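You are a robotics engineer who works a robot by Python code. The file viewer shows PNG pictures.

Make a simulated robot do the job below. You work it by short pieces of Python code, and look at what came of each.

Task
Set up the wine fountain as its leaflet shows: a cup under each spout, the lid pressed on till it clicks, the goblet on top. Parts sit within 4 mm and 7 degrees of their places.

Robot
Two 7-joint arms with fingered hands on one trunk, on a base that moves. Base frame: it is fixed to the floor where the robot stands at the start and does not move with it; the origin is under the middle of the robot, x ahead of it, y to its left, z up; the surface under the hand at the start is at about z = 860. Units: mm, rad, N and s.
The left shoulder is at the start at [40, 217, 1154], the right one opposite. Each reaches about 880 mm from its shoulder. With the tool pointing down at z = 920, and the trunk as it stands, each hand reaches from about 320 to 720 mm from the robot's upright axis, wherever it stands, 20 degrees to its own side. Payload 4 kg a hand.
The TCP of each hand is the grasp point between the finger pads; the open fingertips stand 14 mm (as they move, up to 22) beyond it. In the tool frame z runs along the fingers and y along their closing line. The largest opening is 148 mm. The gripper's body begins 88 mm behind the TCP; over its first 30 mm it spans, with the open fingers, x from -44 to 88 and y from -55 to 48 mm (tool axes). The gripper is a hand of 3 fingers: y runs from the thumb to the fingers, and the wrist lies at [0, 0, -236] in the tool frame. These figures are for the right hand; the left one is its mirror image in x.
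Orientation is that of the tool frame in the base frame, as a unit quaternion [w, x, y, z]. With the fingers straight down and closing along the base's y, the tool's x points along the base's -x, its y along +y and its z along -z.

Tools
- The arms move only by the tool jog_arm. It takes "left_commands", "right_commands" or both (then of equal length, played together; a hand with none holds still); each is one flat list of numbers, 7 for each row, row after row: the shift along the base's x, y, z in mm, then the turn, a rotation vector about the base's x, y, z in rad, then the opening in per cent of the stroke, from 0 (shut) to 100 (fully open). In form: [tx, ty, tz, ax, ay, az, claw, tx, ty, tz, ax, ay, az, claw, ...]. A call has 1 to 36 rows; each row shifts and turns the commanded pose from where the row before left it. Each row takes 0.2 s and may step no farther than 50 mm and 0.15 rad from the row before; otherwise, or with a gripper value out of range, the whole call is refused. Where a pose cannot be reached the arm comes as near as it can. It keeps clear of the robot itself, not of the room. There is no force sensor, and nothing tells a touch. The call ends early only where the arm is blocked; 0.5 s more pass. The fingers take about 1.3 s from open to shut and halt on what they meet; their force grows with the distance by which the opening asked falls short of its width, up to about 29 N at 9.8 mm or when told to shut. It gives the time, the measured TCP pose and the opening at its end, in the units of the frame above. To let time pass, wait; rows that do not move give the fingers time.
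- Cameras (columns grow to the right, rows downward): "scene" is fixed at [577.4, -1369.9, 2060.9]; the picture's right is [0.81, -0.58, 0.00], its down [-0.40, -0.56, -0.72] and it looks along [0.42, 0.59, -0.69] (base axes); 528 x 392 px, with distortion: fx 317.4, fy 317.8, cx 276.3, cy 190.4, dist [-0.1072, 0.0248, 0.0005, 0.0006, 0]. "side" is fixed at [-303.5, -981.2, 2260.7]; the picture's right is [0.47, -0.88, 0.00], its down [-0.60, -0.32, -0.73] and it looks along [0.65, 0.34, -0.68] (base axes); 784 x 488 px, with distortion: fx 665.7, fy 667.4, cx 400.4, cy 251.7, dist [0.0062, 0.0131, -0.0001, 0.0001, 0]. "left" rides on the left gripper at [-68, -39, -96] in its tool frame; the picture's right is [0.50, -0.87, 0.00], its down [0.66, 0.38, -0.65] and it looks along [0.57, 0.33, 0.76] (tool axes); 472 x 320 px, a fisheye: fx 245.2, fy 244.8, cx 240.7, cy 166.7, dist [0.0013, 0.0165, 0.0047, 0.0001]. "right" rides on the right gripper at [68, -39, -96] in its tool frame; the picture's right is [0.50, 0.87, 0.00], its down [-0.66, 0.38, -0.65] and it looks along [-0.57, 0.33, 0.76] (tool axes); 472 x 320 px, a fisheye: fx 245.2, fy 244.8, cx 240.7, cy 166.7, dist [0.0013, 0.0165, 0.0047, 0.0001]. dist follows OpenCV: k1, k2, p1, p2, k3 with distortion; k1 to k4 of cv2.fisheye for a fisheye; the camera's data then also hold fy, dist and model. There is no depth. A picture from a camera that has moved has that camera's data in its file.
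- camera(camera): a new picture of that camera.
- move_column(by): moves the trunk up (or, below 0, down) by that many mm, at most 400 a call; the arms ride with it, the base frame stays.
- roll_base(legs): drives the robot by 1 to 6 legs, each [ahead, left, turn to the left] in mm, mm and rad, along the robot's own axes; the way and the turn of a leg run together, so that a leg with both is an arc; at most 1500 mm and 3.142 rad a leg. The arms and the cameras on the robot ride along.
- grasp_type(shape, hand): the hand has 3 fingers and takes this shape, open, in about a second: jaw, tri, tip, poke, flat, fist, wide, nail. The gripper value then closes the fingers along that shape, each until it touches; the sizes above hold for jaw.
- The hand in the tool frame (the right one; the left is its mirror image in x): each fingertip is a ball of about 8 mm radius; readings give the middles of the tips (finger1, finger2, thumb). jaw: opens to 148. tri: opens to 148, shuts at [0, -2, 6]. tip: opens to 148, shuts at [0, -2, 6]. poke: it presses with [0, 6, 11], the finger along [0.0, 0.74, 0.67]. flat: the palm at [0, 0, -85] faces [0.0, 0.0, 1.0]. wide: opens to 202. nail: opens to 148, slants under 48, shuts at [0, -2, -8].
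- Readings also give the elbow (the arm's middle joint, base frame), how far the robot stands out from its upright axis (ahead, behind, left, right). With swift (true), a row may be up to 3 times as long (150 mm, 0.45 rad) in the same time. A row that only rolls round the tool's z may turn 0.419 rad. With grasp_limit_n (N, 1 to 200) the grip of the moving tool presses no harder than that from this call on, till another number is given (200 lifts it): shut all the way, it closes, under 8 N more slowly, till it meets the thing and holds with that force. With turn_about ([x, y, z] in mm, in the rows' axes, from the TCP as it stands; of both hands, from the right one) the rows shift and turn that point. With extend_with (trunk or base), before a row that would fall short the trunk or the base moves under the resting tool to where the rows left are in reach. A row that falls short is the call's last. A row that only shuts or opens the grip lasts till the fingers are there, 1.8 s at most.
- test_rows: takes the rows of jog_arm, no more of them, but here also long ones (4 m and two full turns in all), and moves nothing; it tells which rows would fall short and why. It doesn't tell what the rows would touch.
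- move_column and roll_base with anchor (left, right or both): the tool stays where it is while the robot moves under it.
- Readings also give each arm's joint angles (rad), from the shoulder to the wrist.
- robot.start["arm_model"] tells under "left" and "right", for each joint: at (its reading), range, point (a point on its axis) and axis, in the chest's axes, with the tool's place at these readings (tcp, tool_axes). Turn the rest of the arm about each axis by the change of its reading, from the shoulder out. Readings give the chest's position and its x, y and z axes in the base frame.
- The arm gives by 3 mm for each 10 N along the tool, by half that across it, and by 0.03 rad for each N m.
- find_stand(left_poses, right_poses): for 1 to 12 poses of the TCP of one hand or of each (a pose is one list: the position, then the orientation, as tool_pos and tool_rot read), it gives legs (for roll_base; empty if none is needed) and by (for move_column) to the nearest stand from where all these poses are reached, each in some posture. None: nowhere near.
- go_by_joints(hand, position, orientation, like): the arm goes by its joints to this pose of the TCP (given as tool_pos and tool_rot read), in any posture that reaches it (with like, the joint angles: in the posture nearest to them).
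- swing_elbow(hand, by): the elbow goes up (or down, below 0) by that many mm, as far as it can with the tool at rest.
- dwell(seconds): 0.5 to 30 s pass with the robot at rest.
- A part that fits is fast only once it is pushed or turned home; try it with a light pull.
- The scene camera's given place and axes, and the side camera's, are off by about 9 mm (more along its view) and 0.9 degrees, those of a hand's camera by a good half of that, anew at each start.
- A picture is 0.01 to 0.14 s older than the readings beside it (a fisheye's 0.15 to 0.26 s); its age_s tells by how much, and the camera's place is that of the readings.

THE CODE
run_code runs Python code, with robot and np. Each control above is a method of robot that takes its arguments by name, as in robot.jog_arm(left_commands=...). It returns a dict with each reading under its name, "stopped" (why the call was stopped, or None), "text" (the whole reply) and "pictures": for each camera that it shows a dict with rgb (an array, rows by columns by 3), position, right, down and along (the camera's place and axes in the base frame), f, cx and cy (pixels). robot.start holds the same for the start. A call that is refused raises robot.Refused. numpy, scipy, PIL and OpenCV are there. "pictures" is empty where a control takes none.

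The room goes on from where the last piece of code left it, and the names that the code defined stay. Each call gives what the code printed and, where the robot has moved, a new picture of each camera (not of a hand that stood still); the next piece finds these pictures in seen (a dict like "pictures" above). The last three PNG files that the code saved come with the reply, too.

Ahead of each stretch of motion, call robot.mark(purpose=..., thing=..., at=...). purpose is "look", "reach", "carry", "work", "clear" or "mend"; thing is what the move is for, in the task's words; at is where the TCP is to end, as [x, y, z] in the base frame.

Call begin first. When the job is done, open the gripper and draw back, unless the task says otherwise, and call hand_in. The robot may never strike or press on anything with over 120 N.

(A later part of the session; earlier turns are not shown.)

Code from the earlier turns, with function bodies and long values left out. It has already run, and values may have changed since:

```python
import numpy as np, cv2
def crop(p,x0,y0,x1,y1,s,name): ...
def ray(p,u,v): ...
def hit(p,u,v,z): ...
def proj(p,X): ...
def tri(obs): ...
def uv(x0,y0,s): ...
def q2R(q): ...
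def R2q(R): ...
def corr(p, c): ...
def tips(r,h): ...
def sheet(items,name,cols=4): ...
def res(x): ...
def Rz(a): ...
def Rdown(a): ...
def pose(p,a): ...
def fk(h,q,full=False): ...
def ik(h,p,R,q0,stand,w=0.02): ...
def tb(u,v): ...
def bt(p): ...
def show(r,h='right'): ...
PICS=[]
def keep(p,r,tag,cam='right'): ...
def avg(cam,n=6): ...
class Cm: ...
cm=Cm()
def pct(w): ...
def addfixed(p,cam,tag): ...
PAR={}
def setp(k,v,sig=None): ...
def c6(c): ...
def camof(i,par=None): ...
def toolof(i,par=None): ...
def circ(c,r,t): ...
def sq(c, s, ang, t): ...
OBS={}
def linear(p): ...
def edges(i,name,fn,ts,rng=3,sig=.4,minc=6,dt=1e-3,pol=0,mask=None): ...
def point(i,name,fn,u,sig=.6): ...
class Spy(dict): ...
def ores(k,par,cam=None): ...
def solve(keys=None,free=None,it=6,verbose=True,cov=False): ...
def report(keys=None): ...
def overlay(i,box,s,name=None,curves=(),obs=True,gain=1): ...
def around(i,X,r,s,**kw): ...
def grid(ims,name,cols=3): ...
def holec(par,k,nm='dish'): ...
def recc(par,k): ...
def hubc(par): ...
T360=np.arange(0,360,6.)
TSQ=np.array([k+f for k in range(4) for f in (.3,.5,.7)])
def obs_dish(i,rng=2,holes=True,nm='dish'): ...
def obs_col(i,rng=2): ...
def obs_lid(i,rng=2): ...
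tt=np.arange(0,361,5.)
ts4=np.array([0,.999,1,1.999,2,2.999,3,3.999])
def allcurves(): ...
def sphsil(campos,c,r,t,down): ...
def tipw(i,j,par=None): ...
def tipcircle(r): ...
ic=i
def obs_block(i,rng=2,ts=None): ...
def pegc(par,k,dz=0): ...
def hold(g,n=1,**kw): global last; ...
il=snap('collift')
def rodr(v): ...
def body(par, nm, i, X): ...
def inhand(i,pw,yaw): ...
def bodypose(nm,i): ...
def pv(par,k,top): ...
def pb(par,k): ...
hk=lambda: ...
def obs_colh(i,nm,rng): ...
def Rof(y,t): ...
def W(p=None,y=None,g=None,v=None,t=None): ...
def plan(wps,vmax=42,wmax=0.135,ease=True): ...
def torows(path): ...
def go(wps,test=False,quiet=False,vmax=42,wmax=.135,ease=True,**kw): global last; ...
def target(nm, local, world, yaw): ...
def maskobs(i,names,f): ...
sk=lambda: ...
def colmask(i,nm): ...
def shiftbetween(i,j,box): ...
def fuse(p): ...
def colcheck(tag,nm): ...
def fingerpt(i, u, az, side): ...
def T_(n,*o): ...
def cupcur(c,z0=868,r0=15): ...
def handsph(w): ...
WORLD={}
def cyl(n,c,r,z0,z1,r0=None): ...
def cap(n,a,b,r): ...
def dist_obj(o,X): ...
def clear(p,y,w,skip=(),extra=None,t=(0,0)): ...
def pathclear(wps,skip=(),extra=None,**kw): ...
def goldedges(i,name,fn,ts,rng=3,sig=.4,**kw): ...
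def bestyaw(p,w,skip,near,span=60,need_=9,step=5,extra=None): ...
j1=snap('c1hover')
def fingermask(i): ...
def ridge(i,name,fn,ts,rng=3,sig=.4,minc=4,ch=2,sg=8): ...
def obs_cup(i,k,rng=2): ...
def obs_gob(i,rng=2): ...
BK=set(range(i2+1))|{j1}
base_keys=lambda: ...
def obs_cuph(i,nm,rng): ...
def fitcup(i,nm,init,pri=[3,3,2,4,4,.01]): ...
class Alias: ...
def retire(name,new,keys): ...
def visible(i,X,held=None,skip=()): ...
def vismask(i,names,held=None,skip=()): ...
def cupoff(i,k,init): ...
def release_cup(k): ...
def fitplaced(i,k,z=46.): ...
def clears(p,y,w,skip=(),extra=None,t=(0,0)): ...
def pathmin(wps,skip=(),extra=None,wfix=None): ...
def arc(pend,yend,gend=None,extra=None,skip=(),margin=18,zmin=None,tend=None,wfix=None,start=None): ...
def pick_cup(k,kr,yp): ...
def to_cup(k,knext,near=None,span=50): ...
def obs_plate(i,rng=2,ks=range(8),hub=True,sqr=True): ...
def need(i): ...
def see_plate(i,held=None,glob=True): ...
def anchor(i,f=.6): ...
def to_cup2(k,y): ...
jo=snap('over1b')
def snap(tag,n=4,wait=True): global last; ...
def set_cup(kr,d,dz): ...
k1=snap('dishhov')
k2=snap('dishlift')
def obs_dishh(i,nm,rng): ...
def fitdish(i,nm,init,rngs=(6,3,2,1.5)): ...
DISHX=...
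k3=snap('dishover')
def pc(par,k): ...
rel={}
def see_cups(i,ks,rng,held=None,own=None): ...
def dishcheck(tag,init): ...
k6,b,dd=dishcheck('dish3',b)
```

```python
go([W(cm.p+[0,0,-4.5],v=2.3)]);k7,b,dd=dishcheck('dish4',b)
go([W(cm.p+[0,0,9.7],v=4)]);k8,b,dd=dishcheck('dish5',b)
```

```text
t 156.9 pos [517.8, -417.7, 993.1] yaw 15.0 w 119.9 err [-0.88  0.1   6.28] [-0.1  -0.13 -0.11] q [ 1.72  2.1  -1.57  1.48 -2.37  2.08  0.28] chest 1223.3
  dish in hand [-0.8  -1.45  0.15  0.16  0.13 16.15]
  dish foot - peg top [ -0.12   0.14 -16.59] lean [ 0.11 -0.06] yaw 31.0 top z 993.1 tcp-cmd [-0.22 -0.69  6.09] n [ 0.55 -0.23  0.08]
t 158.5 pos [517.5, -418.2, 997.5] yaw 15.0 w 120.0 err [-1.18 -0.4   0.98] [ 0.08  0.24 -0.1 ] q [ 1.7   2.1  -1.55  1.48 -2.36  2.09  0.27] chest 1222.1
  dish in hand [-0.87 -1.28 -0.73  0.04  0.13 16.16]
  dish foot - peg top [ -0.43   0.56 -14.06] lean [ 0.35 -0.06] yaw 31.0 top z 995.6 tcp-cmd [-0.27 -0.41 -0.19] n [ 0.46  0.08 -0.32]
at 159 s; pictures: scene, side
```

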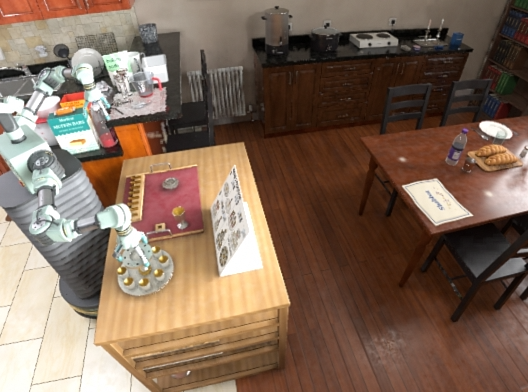

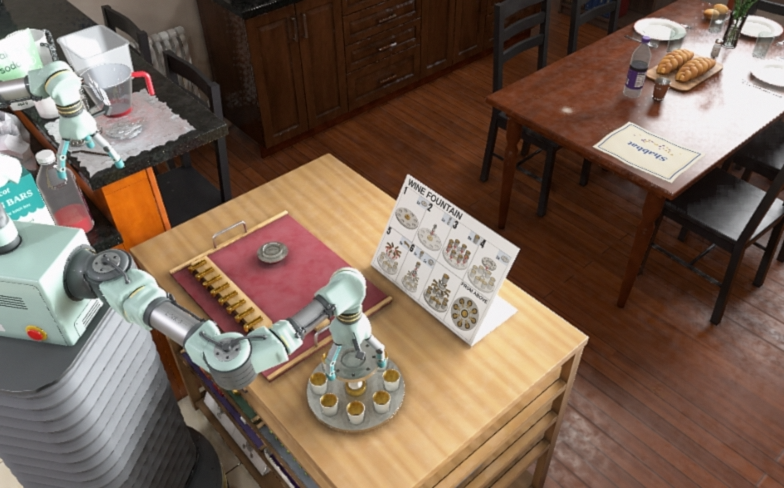

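```python
setp('block',[658.3,-219.5,882.5,-21.5,43.5])
for rng in (3,2,1.5):
    for i in (4,5,ic,il,k1,k2): obs_block(i,rng)
    for i,m in ((4,lambda u:u[:,0]>176),(5,lambda u:u[:,1]<85),(ic,lambda u:u[:,1]<115),(il,lambda u:u[:,1]<88)): maskobs(i,['block'],m)
    solve([k for k in OBS if k[1]=='block'],['block'],verbose=rng<2)
B_=PAR['block']
def bl(z): return sq([B_[0],B_[1],z],B_[4],B_[3],ts4)
grid([around(i,[B_[0],B_[1],875],40,7,obs=False,gain=1.4,curves=[bl(B_[2])]+[bl(z)[[2*k]] for z in (872,869,866) for k in range(4)]) for i in (jo,rel[1],17,j1,6,k3)],'a.png')
```

```text
block [ 658.28 -220.09  881.6   -19.9    45.03] +- [0.15 0.08 0.39 0.36 0.12]
at 159 s; pictures: a.png
```

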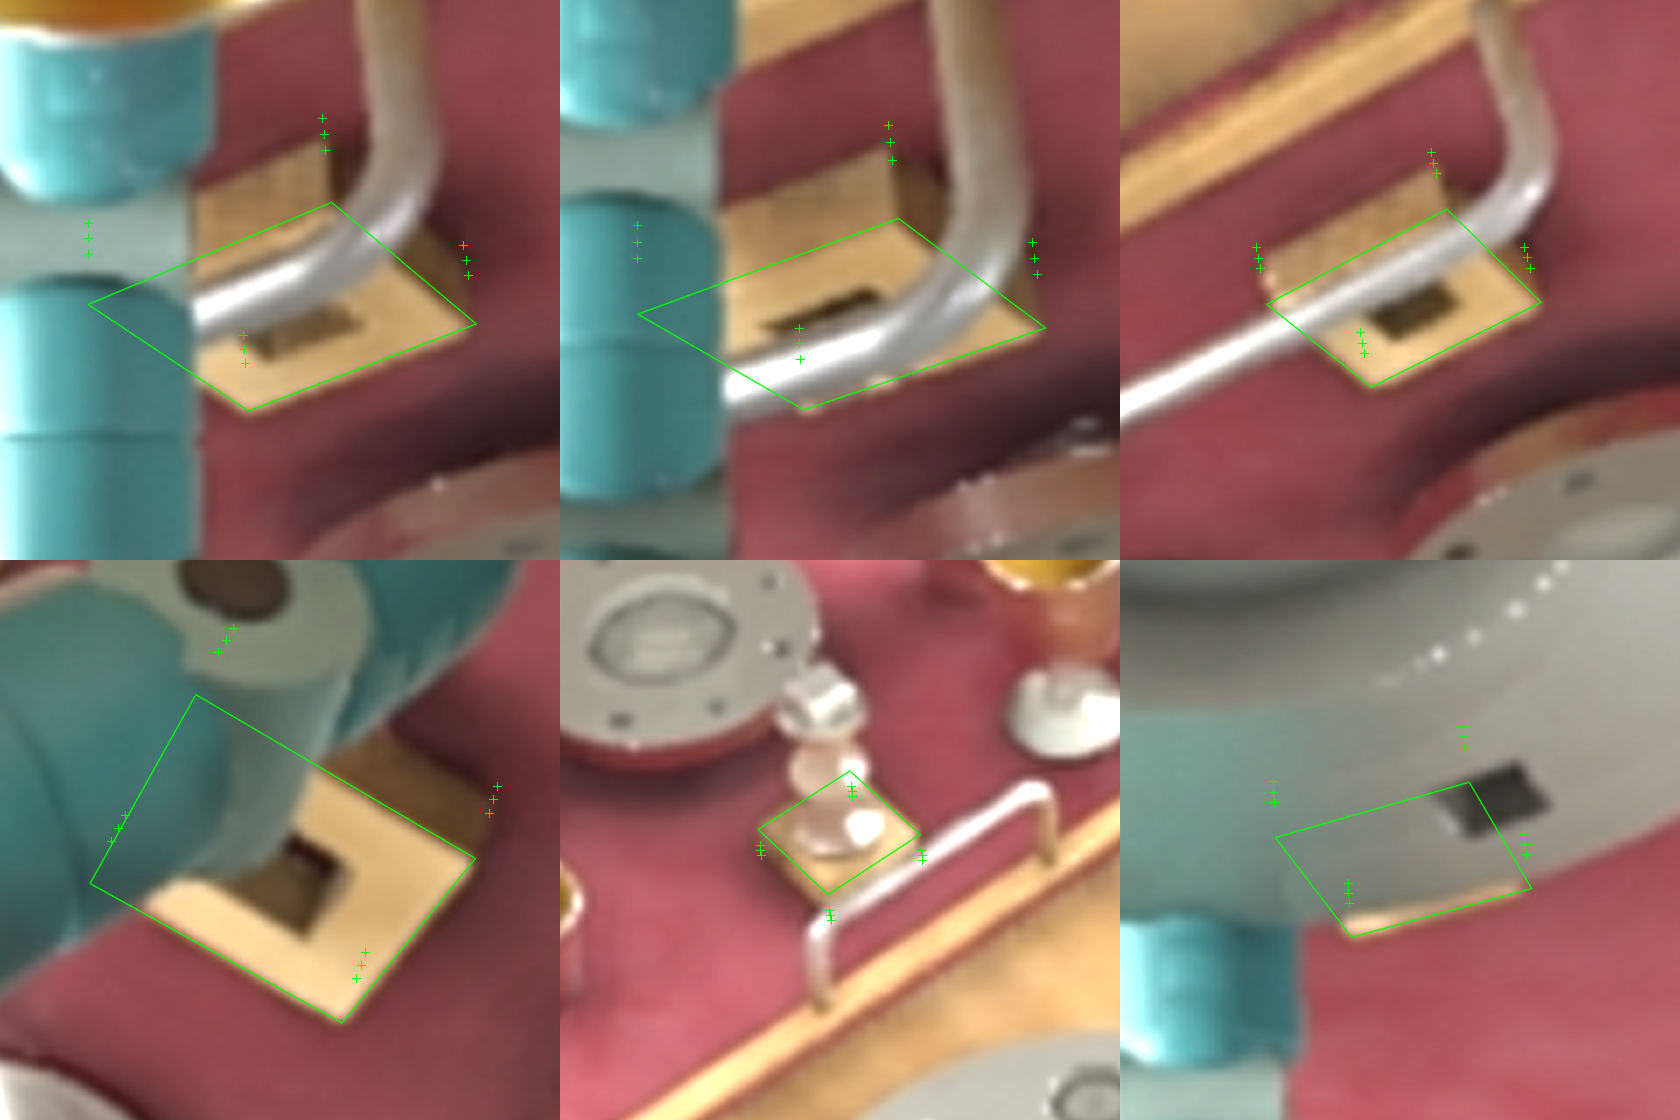

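```python
go([W(cm.p+[0,0,-5],v=2.5)]);k9,b,dd=dishcheck('dish6',b)
robot.mark(purpose='clear',thing='dish',at=[518.5,-418,1030])
go([W(g=100)],quiet=True,grasp_limit_n=200);k10=snap('dishrel')
tags={p['tag']:i for i,p in enumerate(PICS)};print(tags)
grid([overlay(tags['hov8'],(330,0,450,120),7,obs=False,gain=1.2),overlay(tags['hov7'],(240,110,360,230),7,obs=False,gain=1.2),overlay(k1,(352,0,472,120),7,obs=False,gain=1.2),overlay(k3,(310,205,400,295),840/90,obs=False,gain=1.3)],'a.png',2)
```

```text
t 159.8 pos [518.7, -417.5, 993.6] yaw 15.0 w 119.9 err [0.02 0.3  2.08] [-0.02  0.11 -0.1 ] q [ 1.76  2.1  -1.58  1.48 -2.4   2.11  0.26] chest 1225.8
  dish in hand [-0.84 -1.36 -0.39 -0.01  0.08 16.02]
  dish foot - peg top [ -0.07   0.45 -16.31] lean [0.14 0.04] yaw 30.9 top z 993.3 tcp-cmd [-0.09 -0.38  2.21] n [ 0.38 -0.66 -0.31]
{'start': 0, 'up': 1, 'stand': 2, 'way1': 3, 'way2': 4, 'colhover': 5, 'side0': 6, 'scene0': 7, 'colpre': 8, 'colgrip': 9, 'collift': 10, 'colhub1': 11, 'colhub2': 12, 'colhub3': 13, 'colhub4': 14, 'colhub5': 15, 'colhub6': 16, 'coldone': 17, 'c1hover': 18, 'c1pre': 19, 'c1grip': 20, 'c1lift': 21, 'c1rec': 22, 'c1down': 23, 'rel5': 24, 'hov2': 25, 'over4': 26, 'over4b': 27, 'rel4': 28, 'hov3': 29, 'over6': 30, 'rel6': 31, 'hov8': 32, 'over3': 33, 'rel3': 34, 'hov7': 35, 'over7': 36, 'rel7': 37, 'hov4': 38, 'over2': 39, 'rel2': 40, 'hov6': 41, 'over0': 42, 'rel0': 43, 'hov5': 44, 'over1': 45, 'side2': 46, 'over1b': 47, 'rel1': 48, 'dishhov': 49, 'dishlift': 50, 'dishover': 51, 'side3': 52, 'dish1': 53, 'dish2': 54, 'dish3': 55, 'dish4': 56, 'dish5': 57, 'dish6': 58, 'dishrel': 59}
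at 162 s; pictures: scene, right, side, a.png
```

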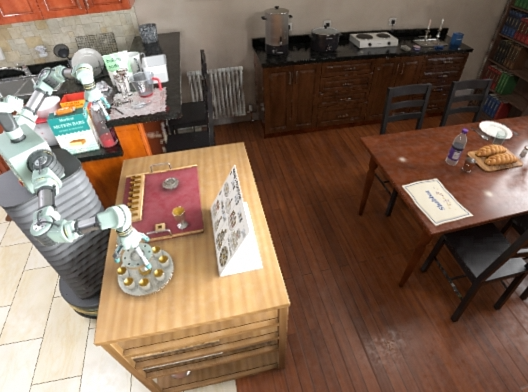

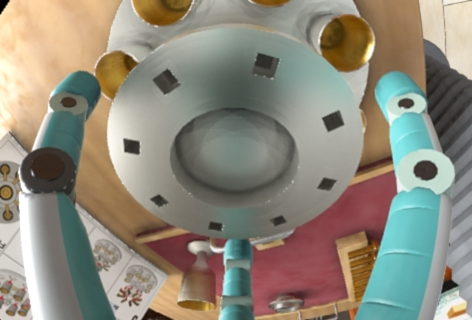

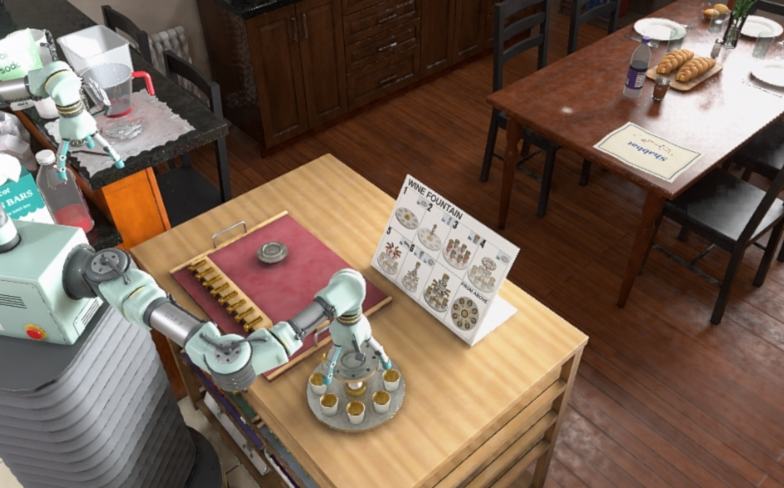

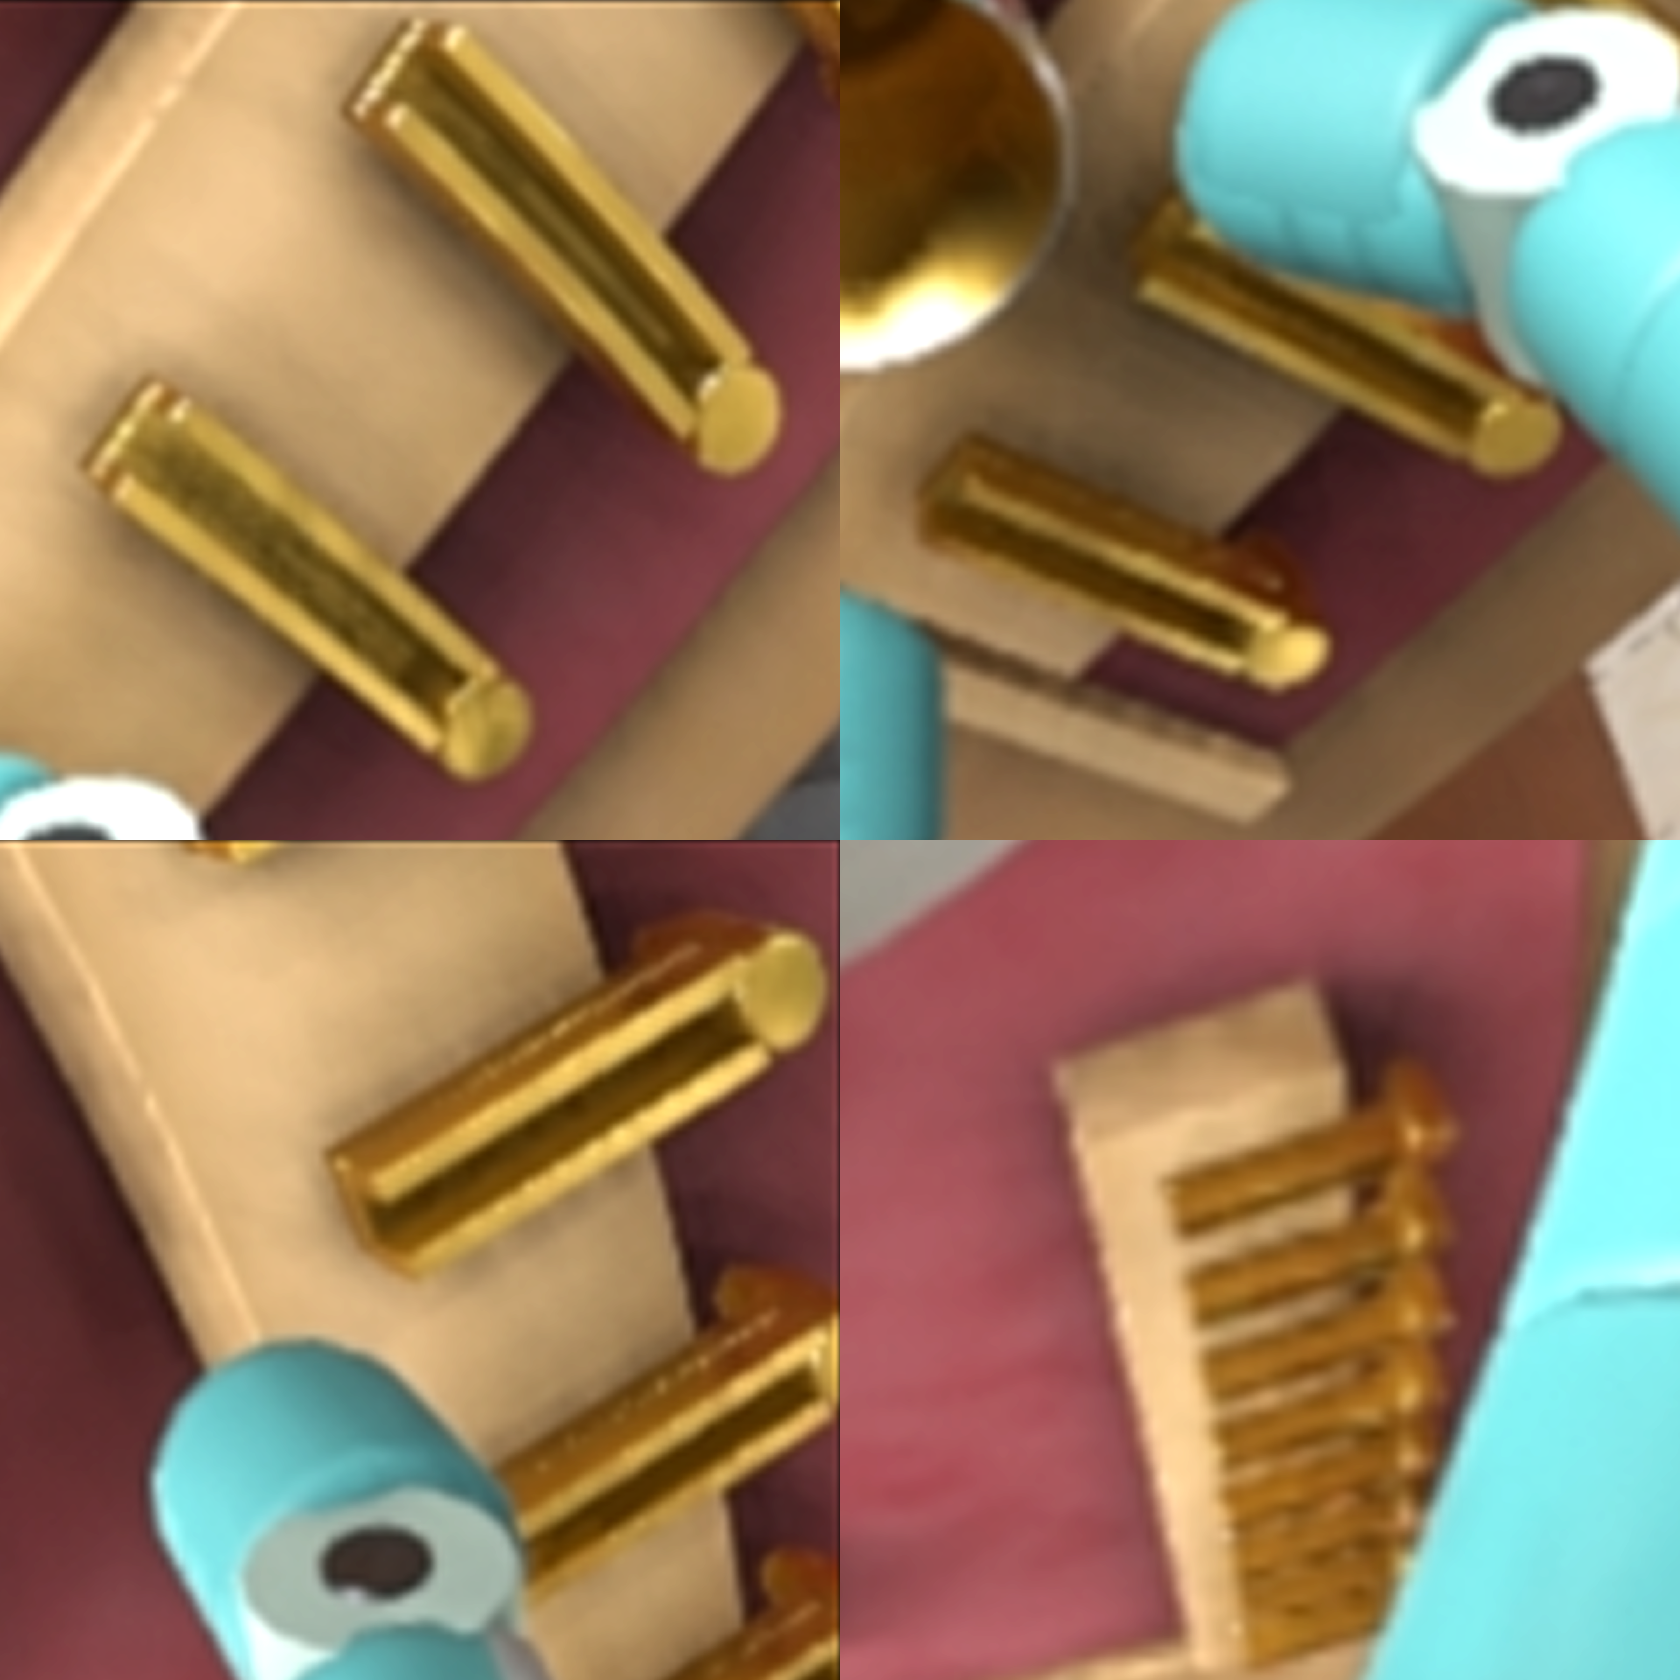

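```python
retire('dish','dish0',[k for k in OBS if k[1].startswith(('dishO','dh'))])
setp('dish',[*PAR['plate'][:2],993.1,31.])
cyl('dish',PAR['dish'],63,981,993.5);cyl('dishboss',PAR['dish'],30,960,981)
def see_fount(i,held=None,rngs=(3,2,1.5),holes=range(8),cups=True,dishfree=False):
    for rng in rngs:
        edges(i,'dishO',lambda p,t:circ(p['dish'],p['dishD'][0],t),T360,rng,sig=1.0)
        for k in holes: edges(i,'dh%d'%k,lambda p,t,k=k:sq(holec(p,k),p['dishD'][3],p['dish'][3]+45*k,t),TSQ,min(rng,2.5),minc=3,sig=.6)
        vismask(i,['dishO','dh'],held,['dish','dishboss','col','colpeg'])
        if cups:
            see_cups(i,range(8),rng,held);edges(i,'plO',lambda p,t:circ(p['plate'],p['plateD'][0],t),np.arange(0,360,3.),rng,sig=2);vismask(i,['plO'],held,['plate'])
        solve([k for k in sk() if k[0]==i],['n%d'%i]+(['dish'] if dishfree else []),verbose=False,it=4)
see_fount(k10,rngs=(4,2,1.5),dishfree=True);BK.add(k10);print(PAR['dish'],PAR['plate'],PAR['n%d'%k10])
a8=uv(330,0,7);a7=uv(240,110,7);ak=uv(352,0,7)
for nm,i,q in [('N3',32,a8(738,419)),('N4',32,a8(486,728)),('N7',35,a7(450,655)),('N6',35,a7(677,437)),('N1',49,ak(782,152))]:
    print(nm,[ (z,bt(hit(camof(i),*q,z))) for z in (893,896,899)])
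grid([overlay(3,(255,0,365,140),6,obs=False),overlay(4,(280,0,390,140),6,obs=False),overlay(2,(210,0,320,140),6,obs=False)],'a.png')
overlay(k10,(90,0,390,250),4,'b.png');
```

```text
[ 518.29 -419.81  993.37   30.79] [ 518.1  -420.19  876.3    31.03] [-0.25  0.04 -0.41 -0.01 -0.07 -0.1 ]
N3 [(893, array([522.71, 169.84])), (896, array([525.47, 170.76])), (899, array([528.23, 171.67]))]
N4 [(893, array([522.74, 214.51])), (896, array([525.5 , 214.51])), (899, array([528.26, 214.51]))]
N7 [(893, array([521.06, 433.81])), (896, array([523.89, 431.41])), (899, array([526.71, 429.02]))]
N6 [(893, array([522.11, 389.12])), (896, array([524.92, 387.64])), (899, array([527.72, 386.16]))]
N1 [(893, array([523.27, 175.58])), (896, array([525.85, 173.71])), (899, array([528.43, 171.84]))]
at 162 s; pictures: a.png, b.png
```

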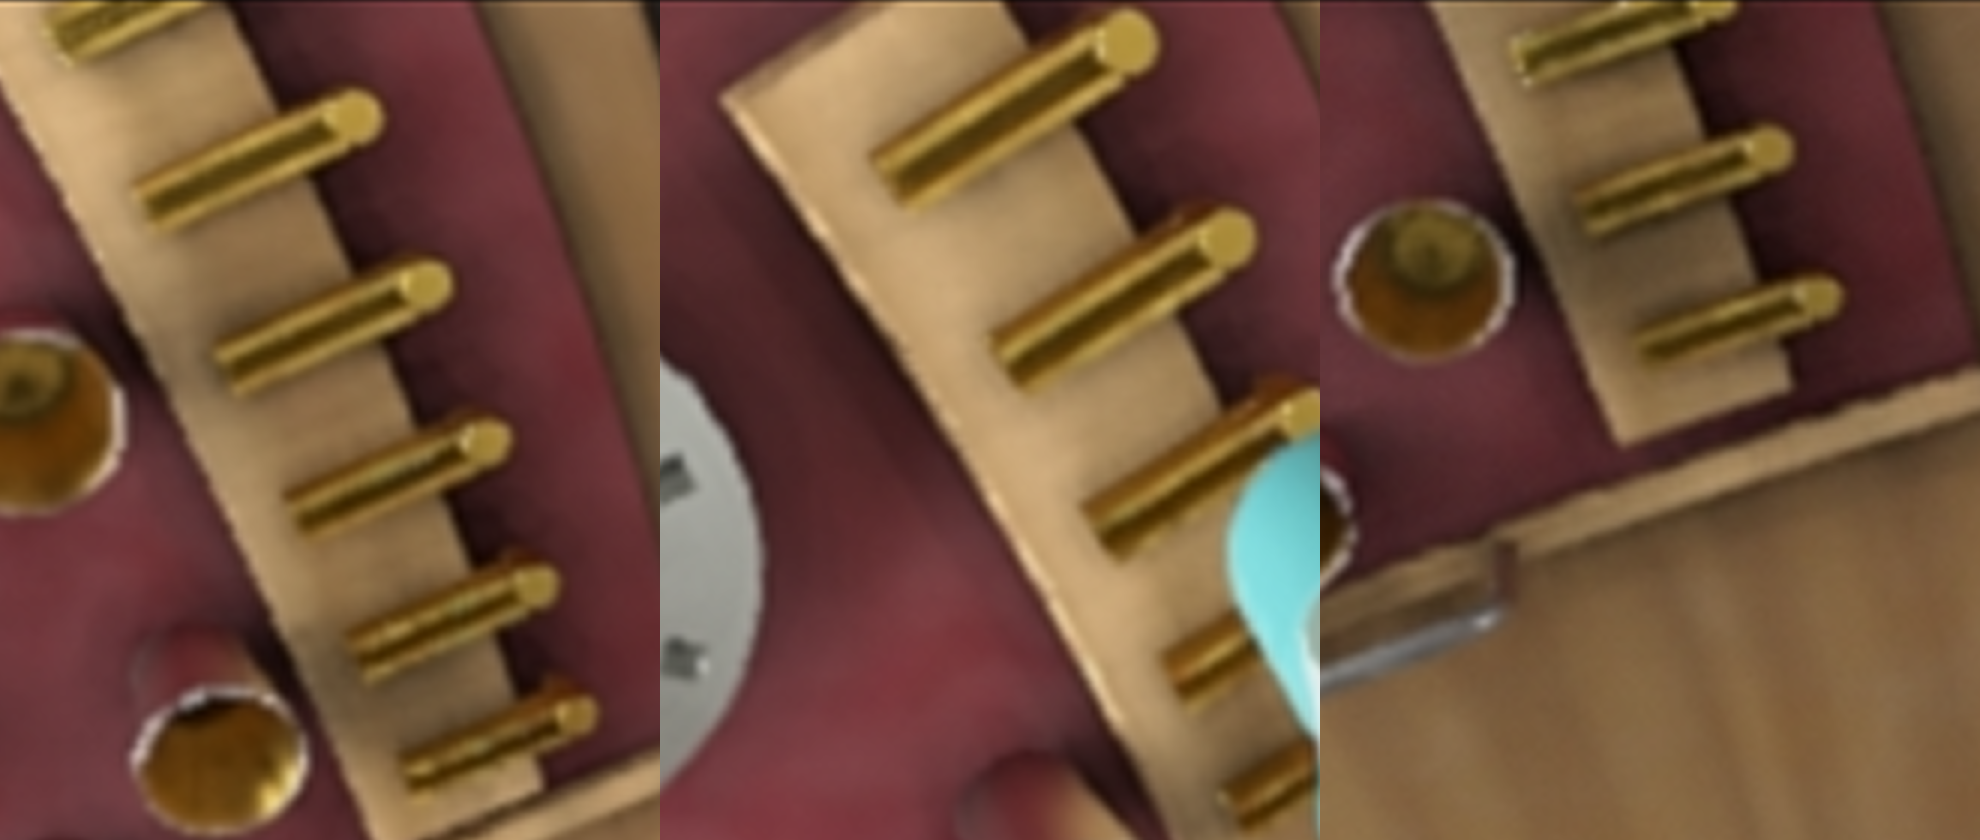

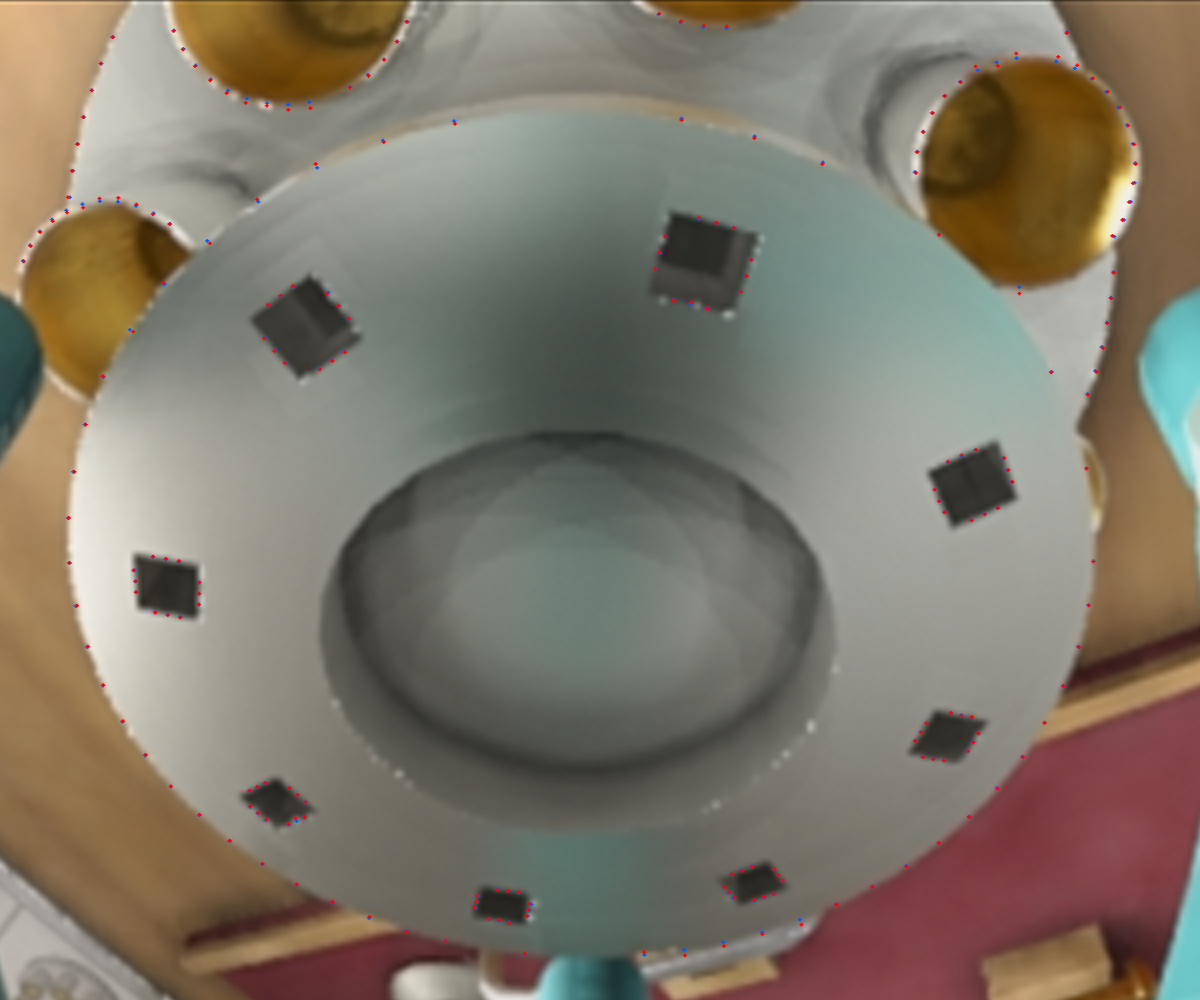

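```python
for j in range(8): setp('s%d'%j,[*tb(527.5,128.5+43*j),159.4],[3,3,1.5])
setp('sz',[898.]);setp('sD',[50.5,5.7,10.,5.5,4.4],[3,1,2,1,1]) # length nozzle->tail, half width, height, nozzle r, wall middle
def spl(par,j,X):
    s_=par['s%d'%j];return np.array([s_[0],s_[1],par['sz'][0]])+np.atleast_2d(X)@rodr([0,0,s_[2]]).T
p3=uv(255,0,6);p4=uv(280,0,6);p2=uv(210,0,6)
NZ=[(3,3,p3(352,119)),(3,4,p3(427,285)),(3,5,p3(488,441)),(3,6,p3(537,586)),(3,7,p3(576,714)),(4,0,p4(468,42)),(4,1,p4(566,238)),(2,6,p2(448,150)),(2,7,p2(498,297)),(32,1,a8(738,419)),(32,2,a8(486,728)),(35,7,a7(450,655)),(35,6,a7(677,437)),(49,1,ak(782,152))]
for i,j,q in NZ: point(i,'sN%d'%j,lambda p,j=j:spl(p,j,[0,0,0])[0],q,.5)
TL_=[(32,1,a8(388,116),1),(32,1,a8(460,26),-1),(32,2,a8(112,497),1),(32,2,a8(186,398),-1),(49,1,ak(368,345),-1),(49,1,ak(415,440),1)]
for i,j,q,sg in TL_:
    best=min((np.linalg.norm(proj(camof(i),spl(PAR,j,[-50.5,s2*5.7,0]))[0]-q),s2) for s2 in(1,-1))[1]
    point(i,'sT%d_%d'%(j,best),lambda p,j=j,s2=best:spl(p,j,[-p['sD'][0],s2*p['sD'][1],0])[0],q,.8)
point(49,'sB1',lambda p:spl(p,1,[-p['sD'][0],p['sD'][1],-p['sD'][2]])[0],ak(326,312),.8)
spk=lambda:[k for k in OBS if k[1][0]=='s']
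solve(spk(),['s%d'%j for j in range(8)]+['sz','sD'],it=10);report(spk())
print([bt(PAR['s%d'%j]) for j in range(8)])
def spcurves(f):
    L,w,h,rn,wm=PAR['sD'];out=[f(circ([0,0,0],rn,tt))]
    for z in (0,-h): out.append(f(np.array([[-3,w,z],[-L/2,w,z],[-L,w,z],[-L,-w,z],[-L/2,-w,z],[-3,-w,z]])))
    return out
grid([around(i,spl(PAR,j,[-25,0,-5])[0],45,7,obs=False,gain=1.2,curves=spcurves(lambda X:spl(PAR,j,X))) for i,j in [(32,1),(32,2),(49,1),(35,7),(5,0),(32,5)]],'a.png')
```

```text
s0 [539.79 -64.95 159.4 ] +- [0.57 0.57 1.5 ]
s1 [555.02 -25.15 159.59] +- [0.32 0.29 0.4 ]
s2 [569.98  14.96 159.87] +- [0.46 0.37 0.54]
s3 [585.15  55.8  159.4 ] +- [0.67 0.67 1.5 ]
s4 [599.17  96.24 159.4 ] +- [0.7  0.73 1.5 ]
s5 [613.76 136.4  159.4 ] +- [0.73 0.8  1.5 ]
s6 [629.55 176.29 159.4 ] +- [0.4  0.47 1.5 ]
s7 [644.07 216.35 159.4 ] +- [0.4  0.52 1.5 ]
sD [51.78  5.58  8.47  5.5   4.4 ] +- [0.35 0.22 0.96 1.   1.  ]
sz [899.01] +- [0.35]
(3, 'sN3') 2 med|r| 0.02 mean -0.01 | (3, 'sN4') 2 med|r| 0.02 mean -0.02 | (3, 'sN5') 2 med|r| 0.02 mean -0.02 | (3, 'sN6') 2 med|r| 0.27 mean -0.19 | (3, 'sN7') 2 med|r| 0.10 mean 0.08 | (4, 'sN0') 2 med|r| 0.02 mean -0.01 | (4, 'sN1') 2 med|r| 0.14 mean 0.14 | (2, 'sN6') 2 med|r| 0.26 mean -0.26 | (2, 'sN7') 2 med|r| 0.32 mean -0.24 | (32, 'sN1') 2 med|r| 0.10 mean -0.10 | (32, 'sN2') 2 med|r| 0.03 mean -0.00 | (35, 'sN7') 2 med|r| 0.09 mean -0.03 | (35, 'sN6') 2 med|r| 0.28 mean 0.28 | (49, 'sN1') 2 med|r| 0.10 mean -0.07 | (32, 'sT1_-1') 2 med|r| 0.51 mean 0.51 | (32, 'sT1_1') 2 med|r| 0.11 mean -0.11 | (32, 'sT2_-1') 2 med|r| 0.20 mean 0.01 | (32, 'sT2_1') 2 med|r| 0.12 mean 0.00 | (49, 'sT1_1') 2 med|r| 0.70 mean -0.20 | (49, 'sT1_-1') 2 med|r| 0.56 mean -0.44 | (49, 'sB1') 2 med|r| 0.42 mean -0.11 | 
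[array([528.13, 129.13]), array([528.38, 171.74]), array([528.27, 214.55]), array([528.1 , 258.12]), array([527. , 300.9]), array([526.53, 343.62]), array([527.27, 386.53]), array([526.77, 429.12])]
at 162 s; pictures: a.png
```

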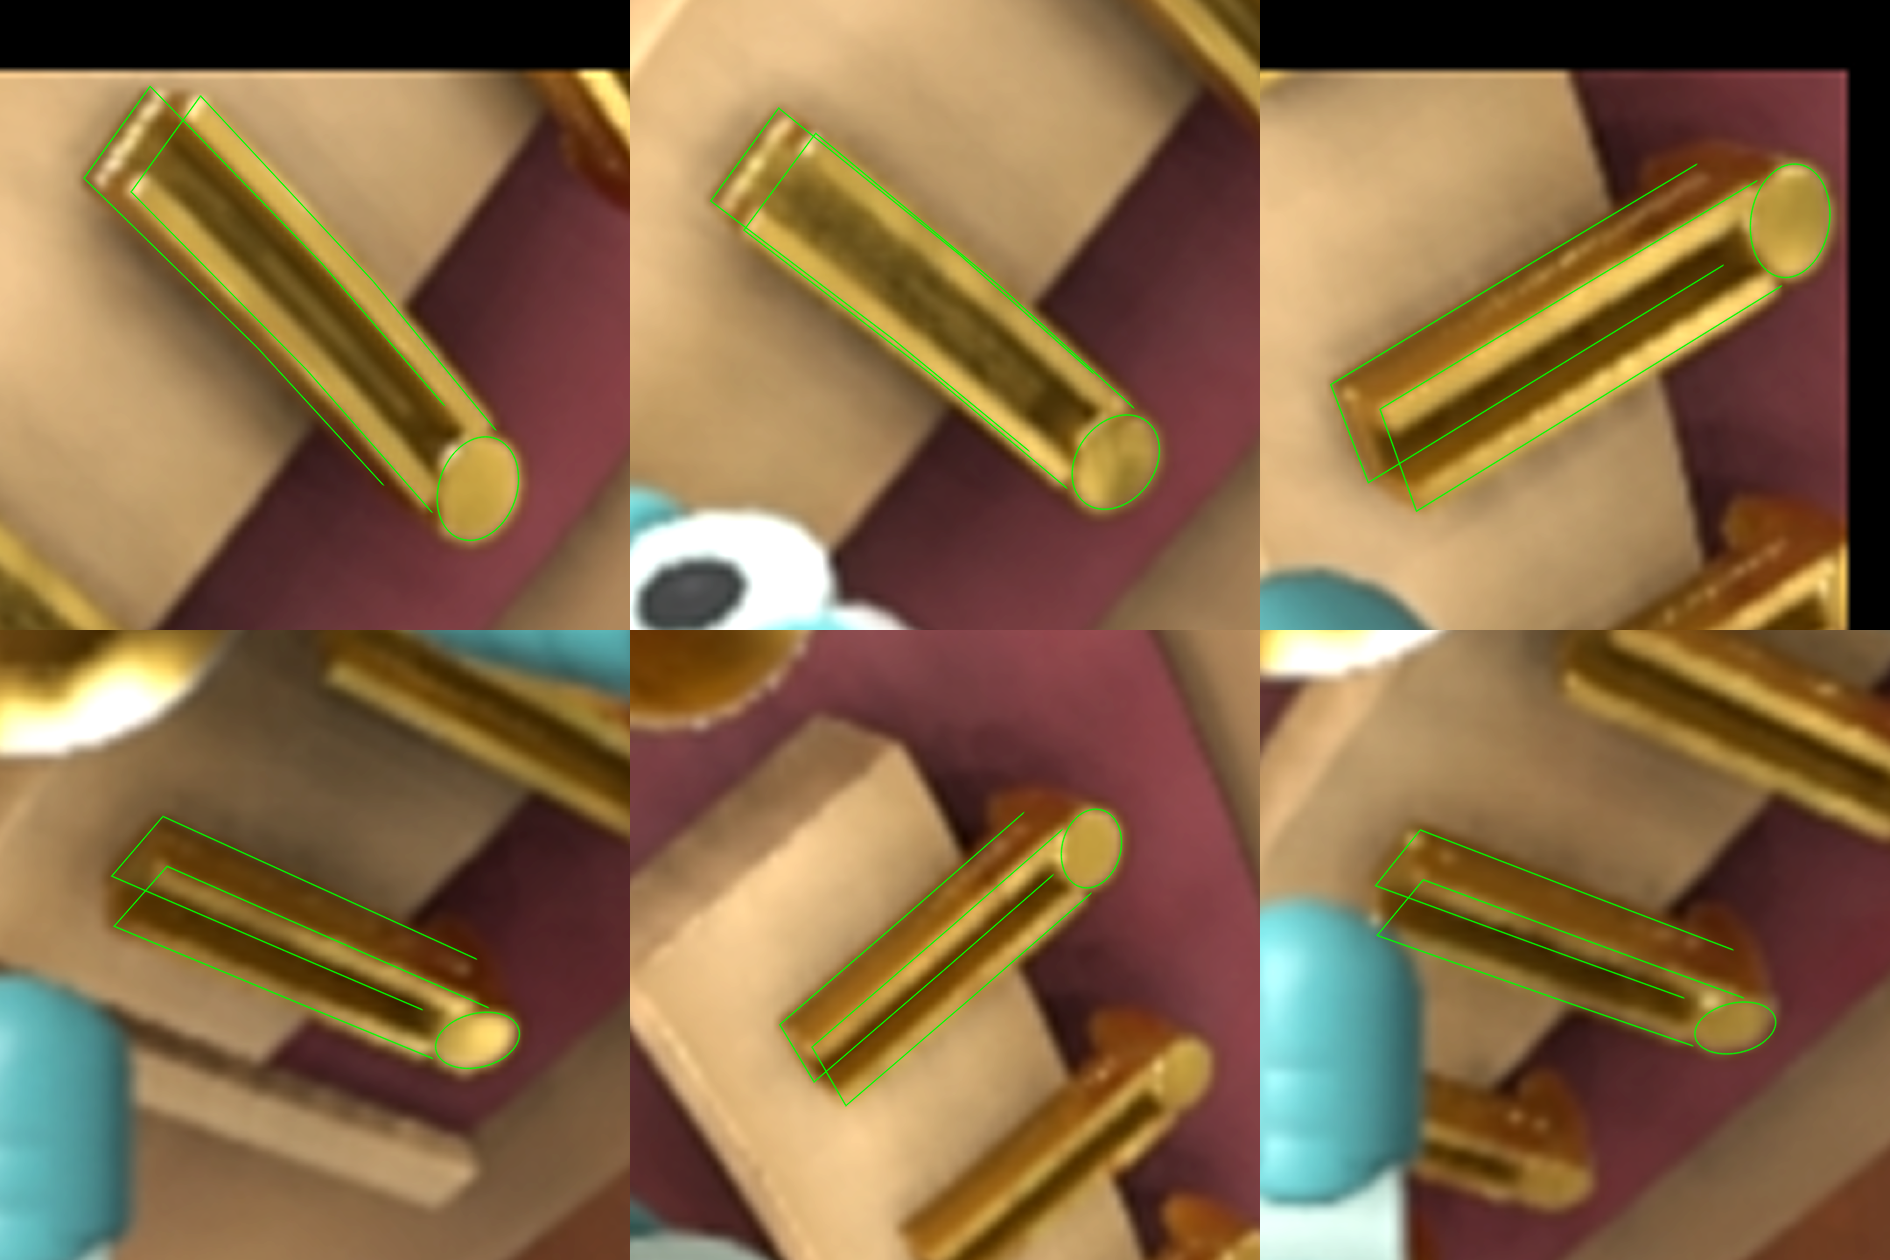

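```python
for k in list(WORLD):
    if k.startswith('rack'): del WORLD[k]
for u in range(549,590,8): cap('rack%d'%u,[*tb(u,108),883],[*tb(u,447),883],7)
for j in range(8): cap('s%d'%j,spl(PAR,j,[0,0,-5])[0],spl(PAR,j,[-48,0,-5])[0],6)
WORLD.pop('block');cyl('block',PAR['block'],30,866,882)
for n in ('col','colpeg','hub','plate'):
    o=WORLD[n];WORLD[n]=(o[0],PAR['plate'][:2].copy(),*o[2:])
GX=26.;GY=-3.5
def spgrip(j,typ):
    y=PAR['s%d'%j][2]-180 if typ=='N' else PAR['s%d'%j][2]
    g=spl(PAR,j,[-GX,0,0])[0];return g-Rz(y)@[0,GY,0],y
g,y=spgrip(0,'N');print(g,y)
robot.mark(purpose='reach',thing='spout',at=[float(g[0]),float(g[1]),904])
s0=cm.p+[0,0,35];wp,cc=arc([g[0],g[1],928],y,pct(44),start=s0);print(cc,[w_['p'].round() for w_ in wp])
go([W(s0,v=20)]+wp+[W([g[0],g[1],903])],test=True);
```

```text
[565.36 -70.82 899.01] -20.599999999999994
(np.float64(18.1), 's0') [array([ 521., -403., 1037.]), array([ 547., -210., 1037.]), array([565., -71., 928.])]
15 every row is in reach
right fingertips at the last pose, as now bent (base frame): [[513.0, -7.0, 897.0], [646.0, -57.0, 897.0], [536.0, -147.0, 897.0]]
at 162 s; pictures: scene, side
```

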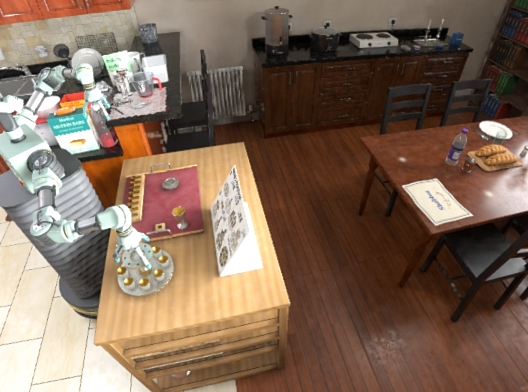

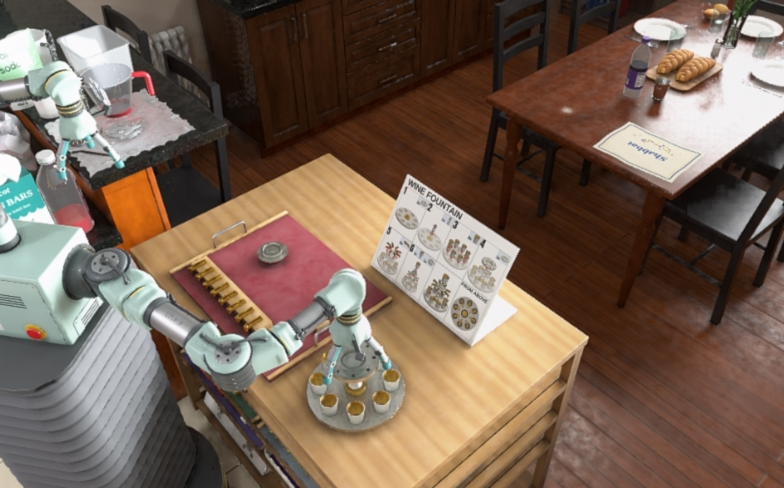

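```python
go([W(s0,v=20)]+wp);m1=snap('s0hov');print(toolof(m1)[0]-cm.p)
grid([overlay(m1,(170,50,330,200),6,obs=False,gain=1.2),overlay(m1,(170,50,330,200),6,obs=False,gain=1.2,curves=spcurves(lambda X:spl(PAR,0,X))+spcurves(lambda X:spl(PAR,1,X)))],'a.png',2)
```

```text
t 166.1 pos [565.3, -70.2, 927.4] yaw -20.6 w 44.3 err [-0.06  0.62 -0.6 ] [ 0.09 -0.13 -0.25] q [ 1.99  1.75 -2.18  2.46 -2.34  1.82  2.4 ] chest 1222.0
[-0.05 -0.02  0.22]
at 167 s; pictures: scene, right, side, a.png
```

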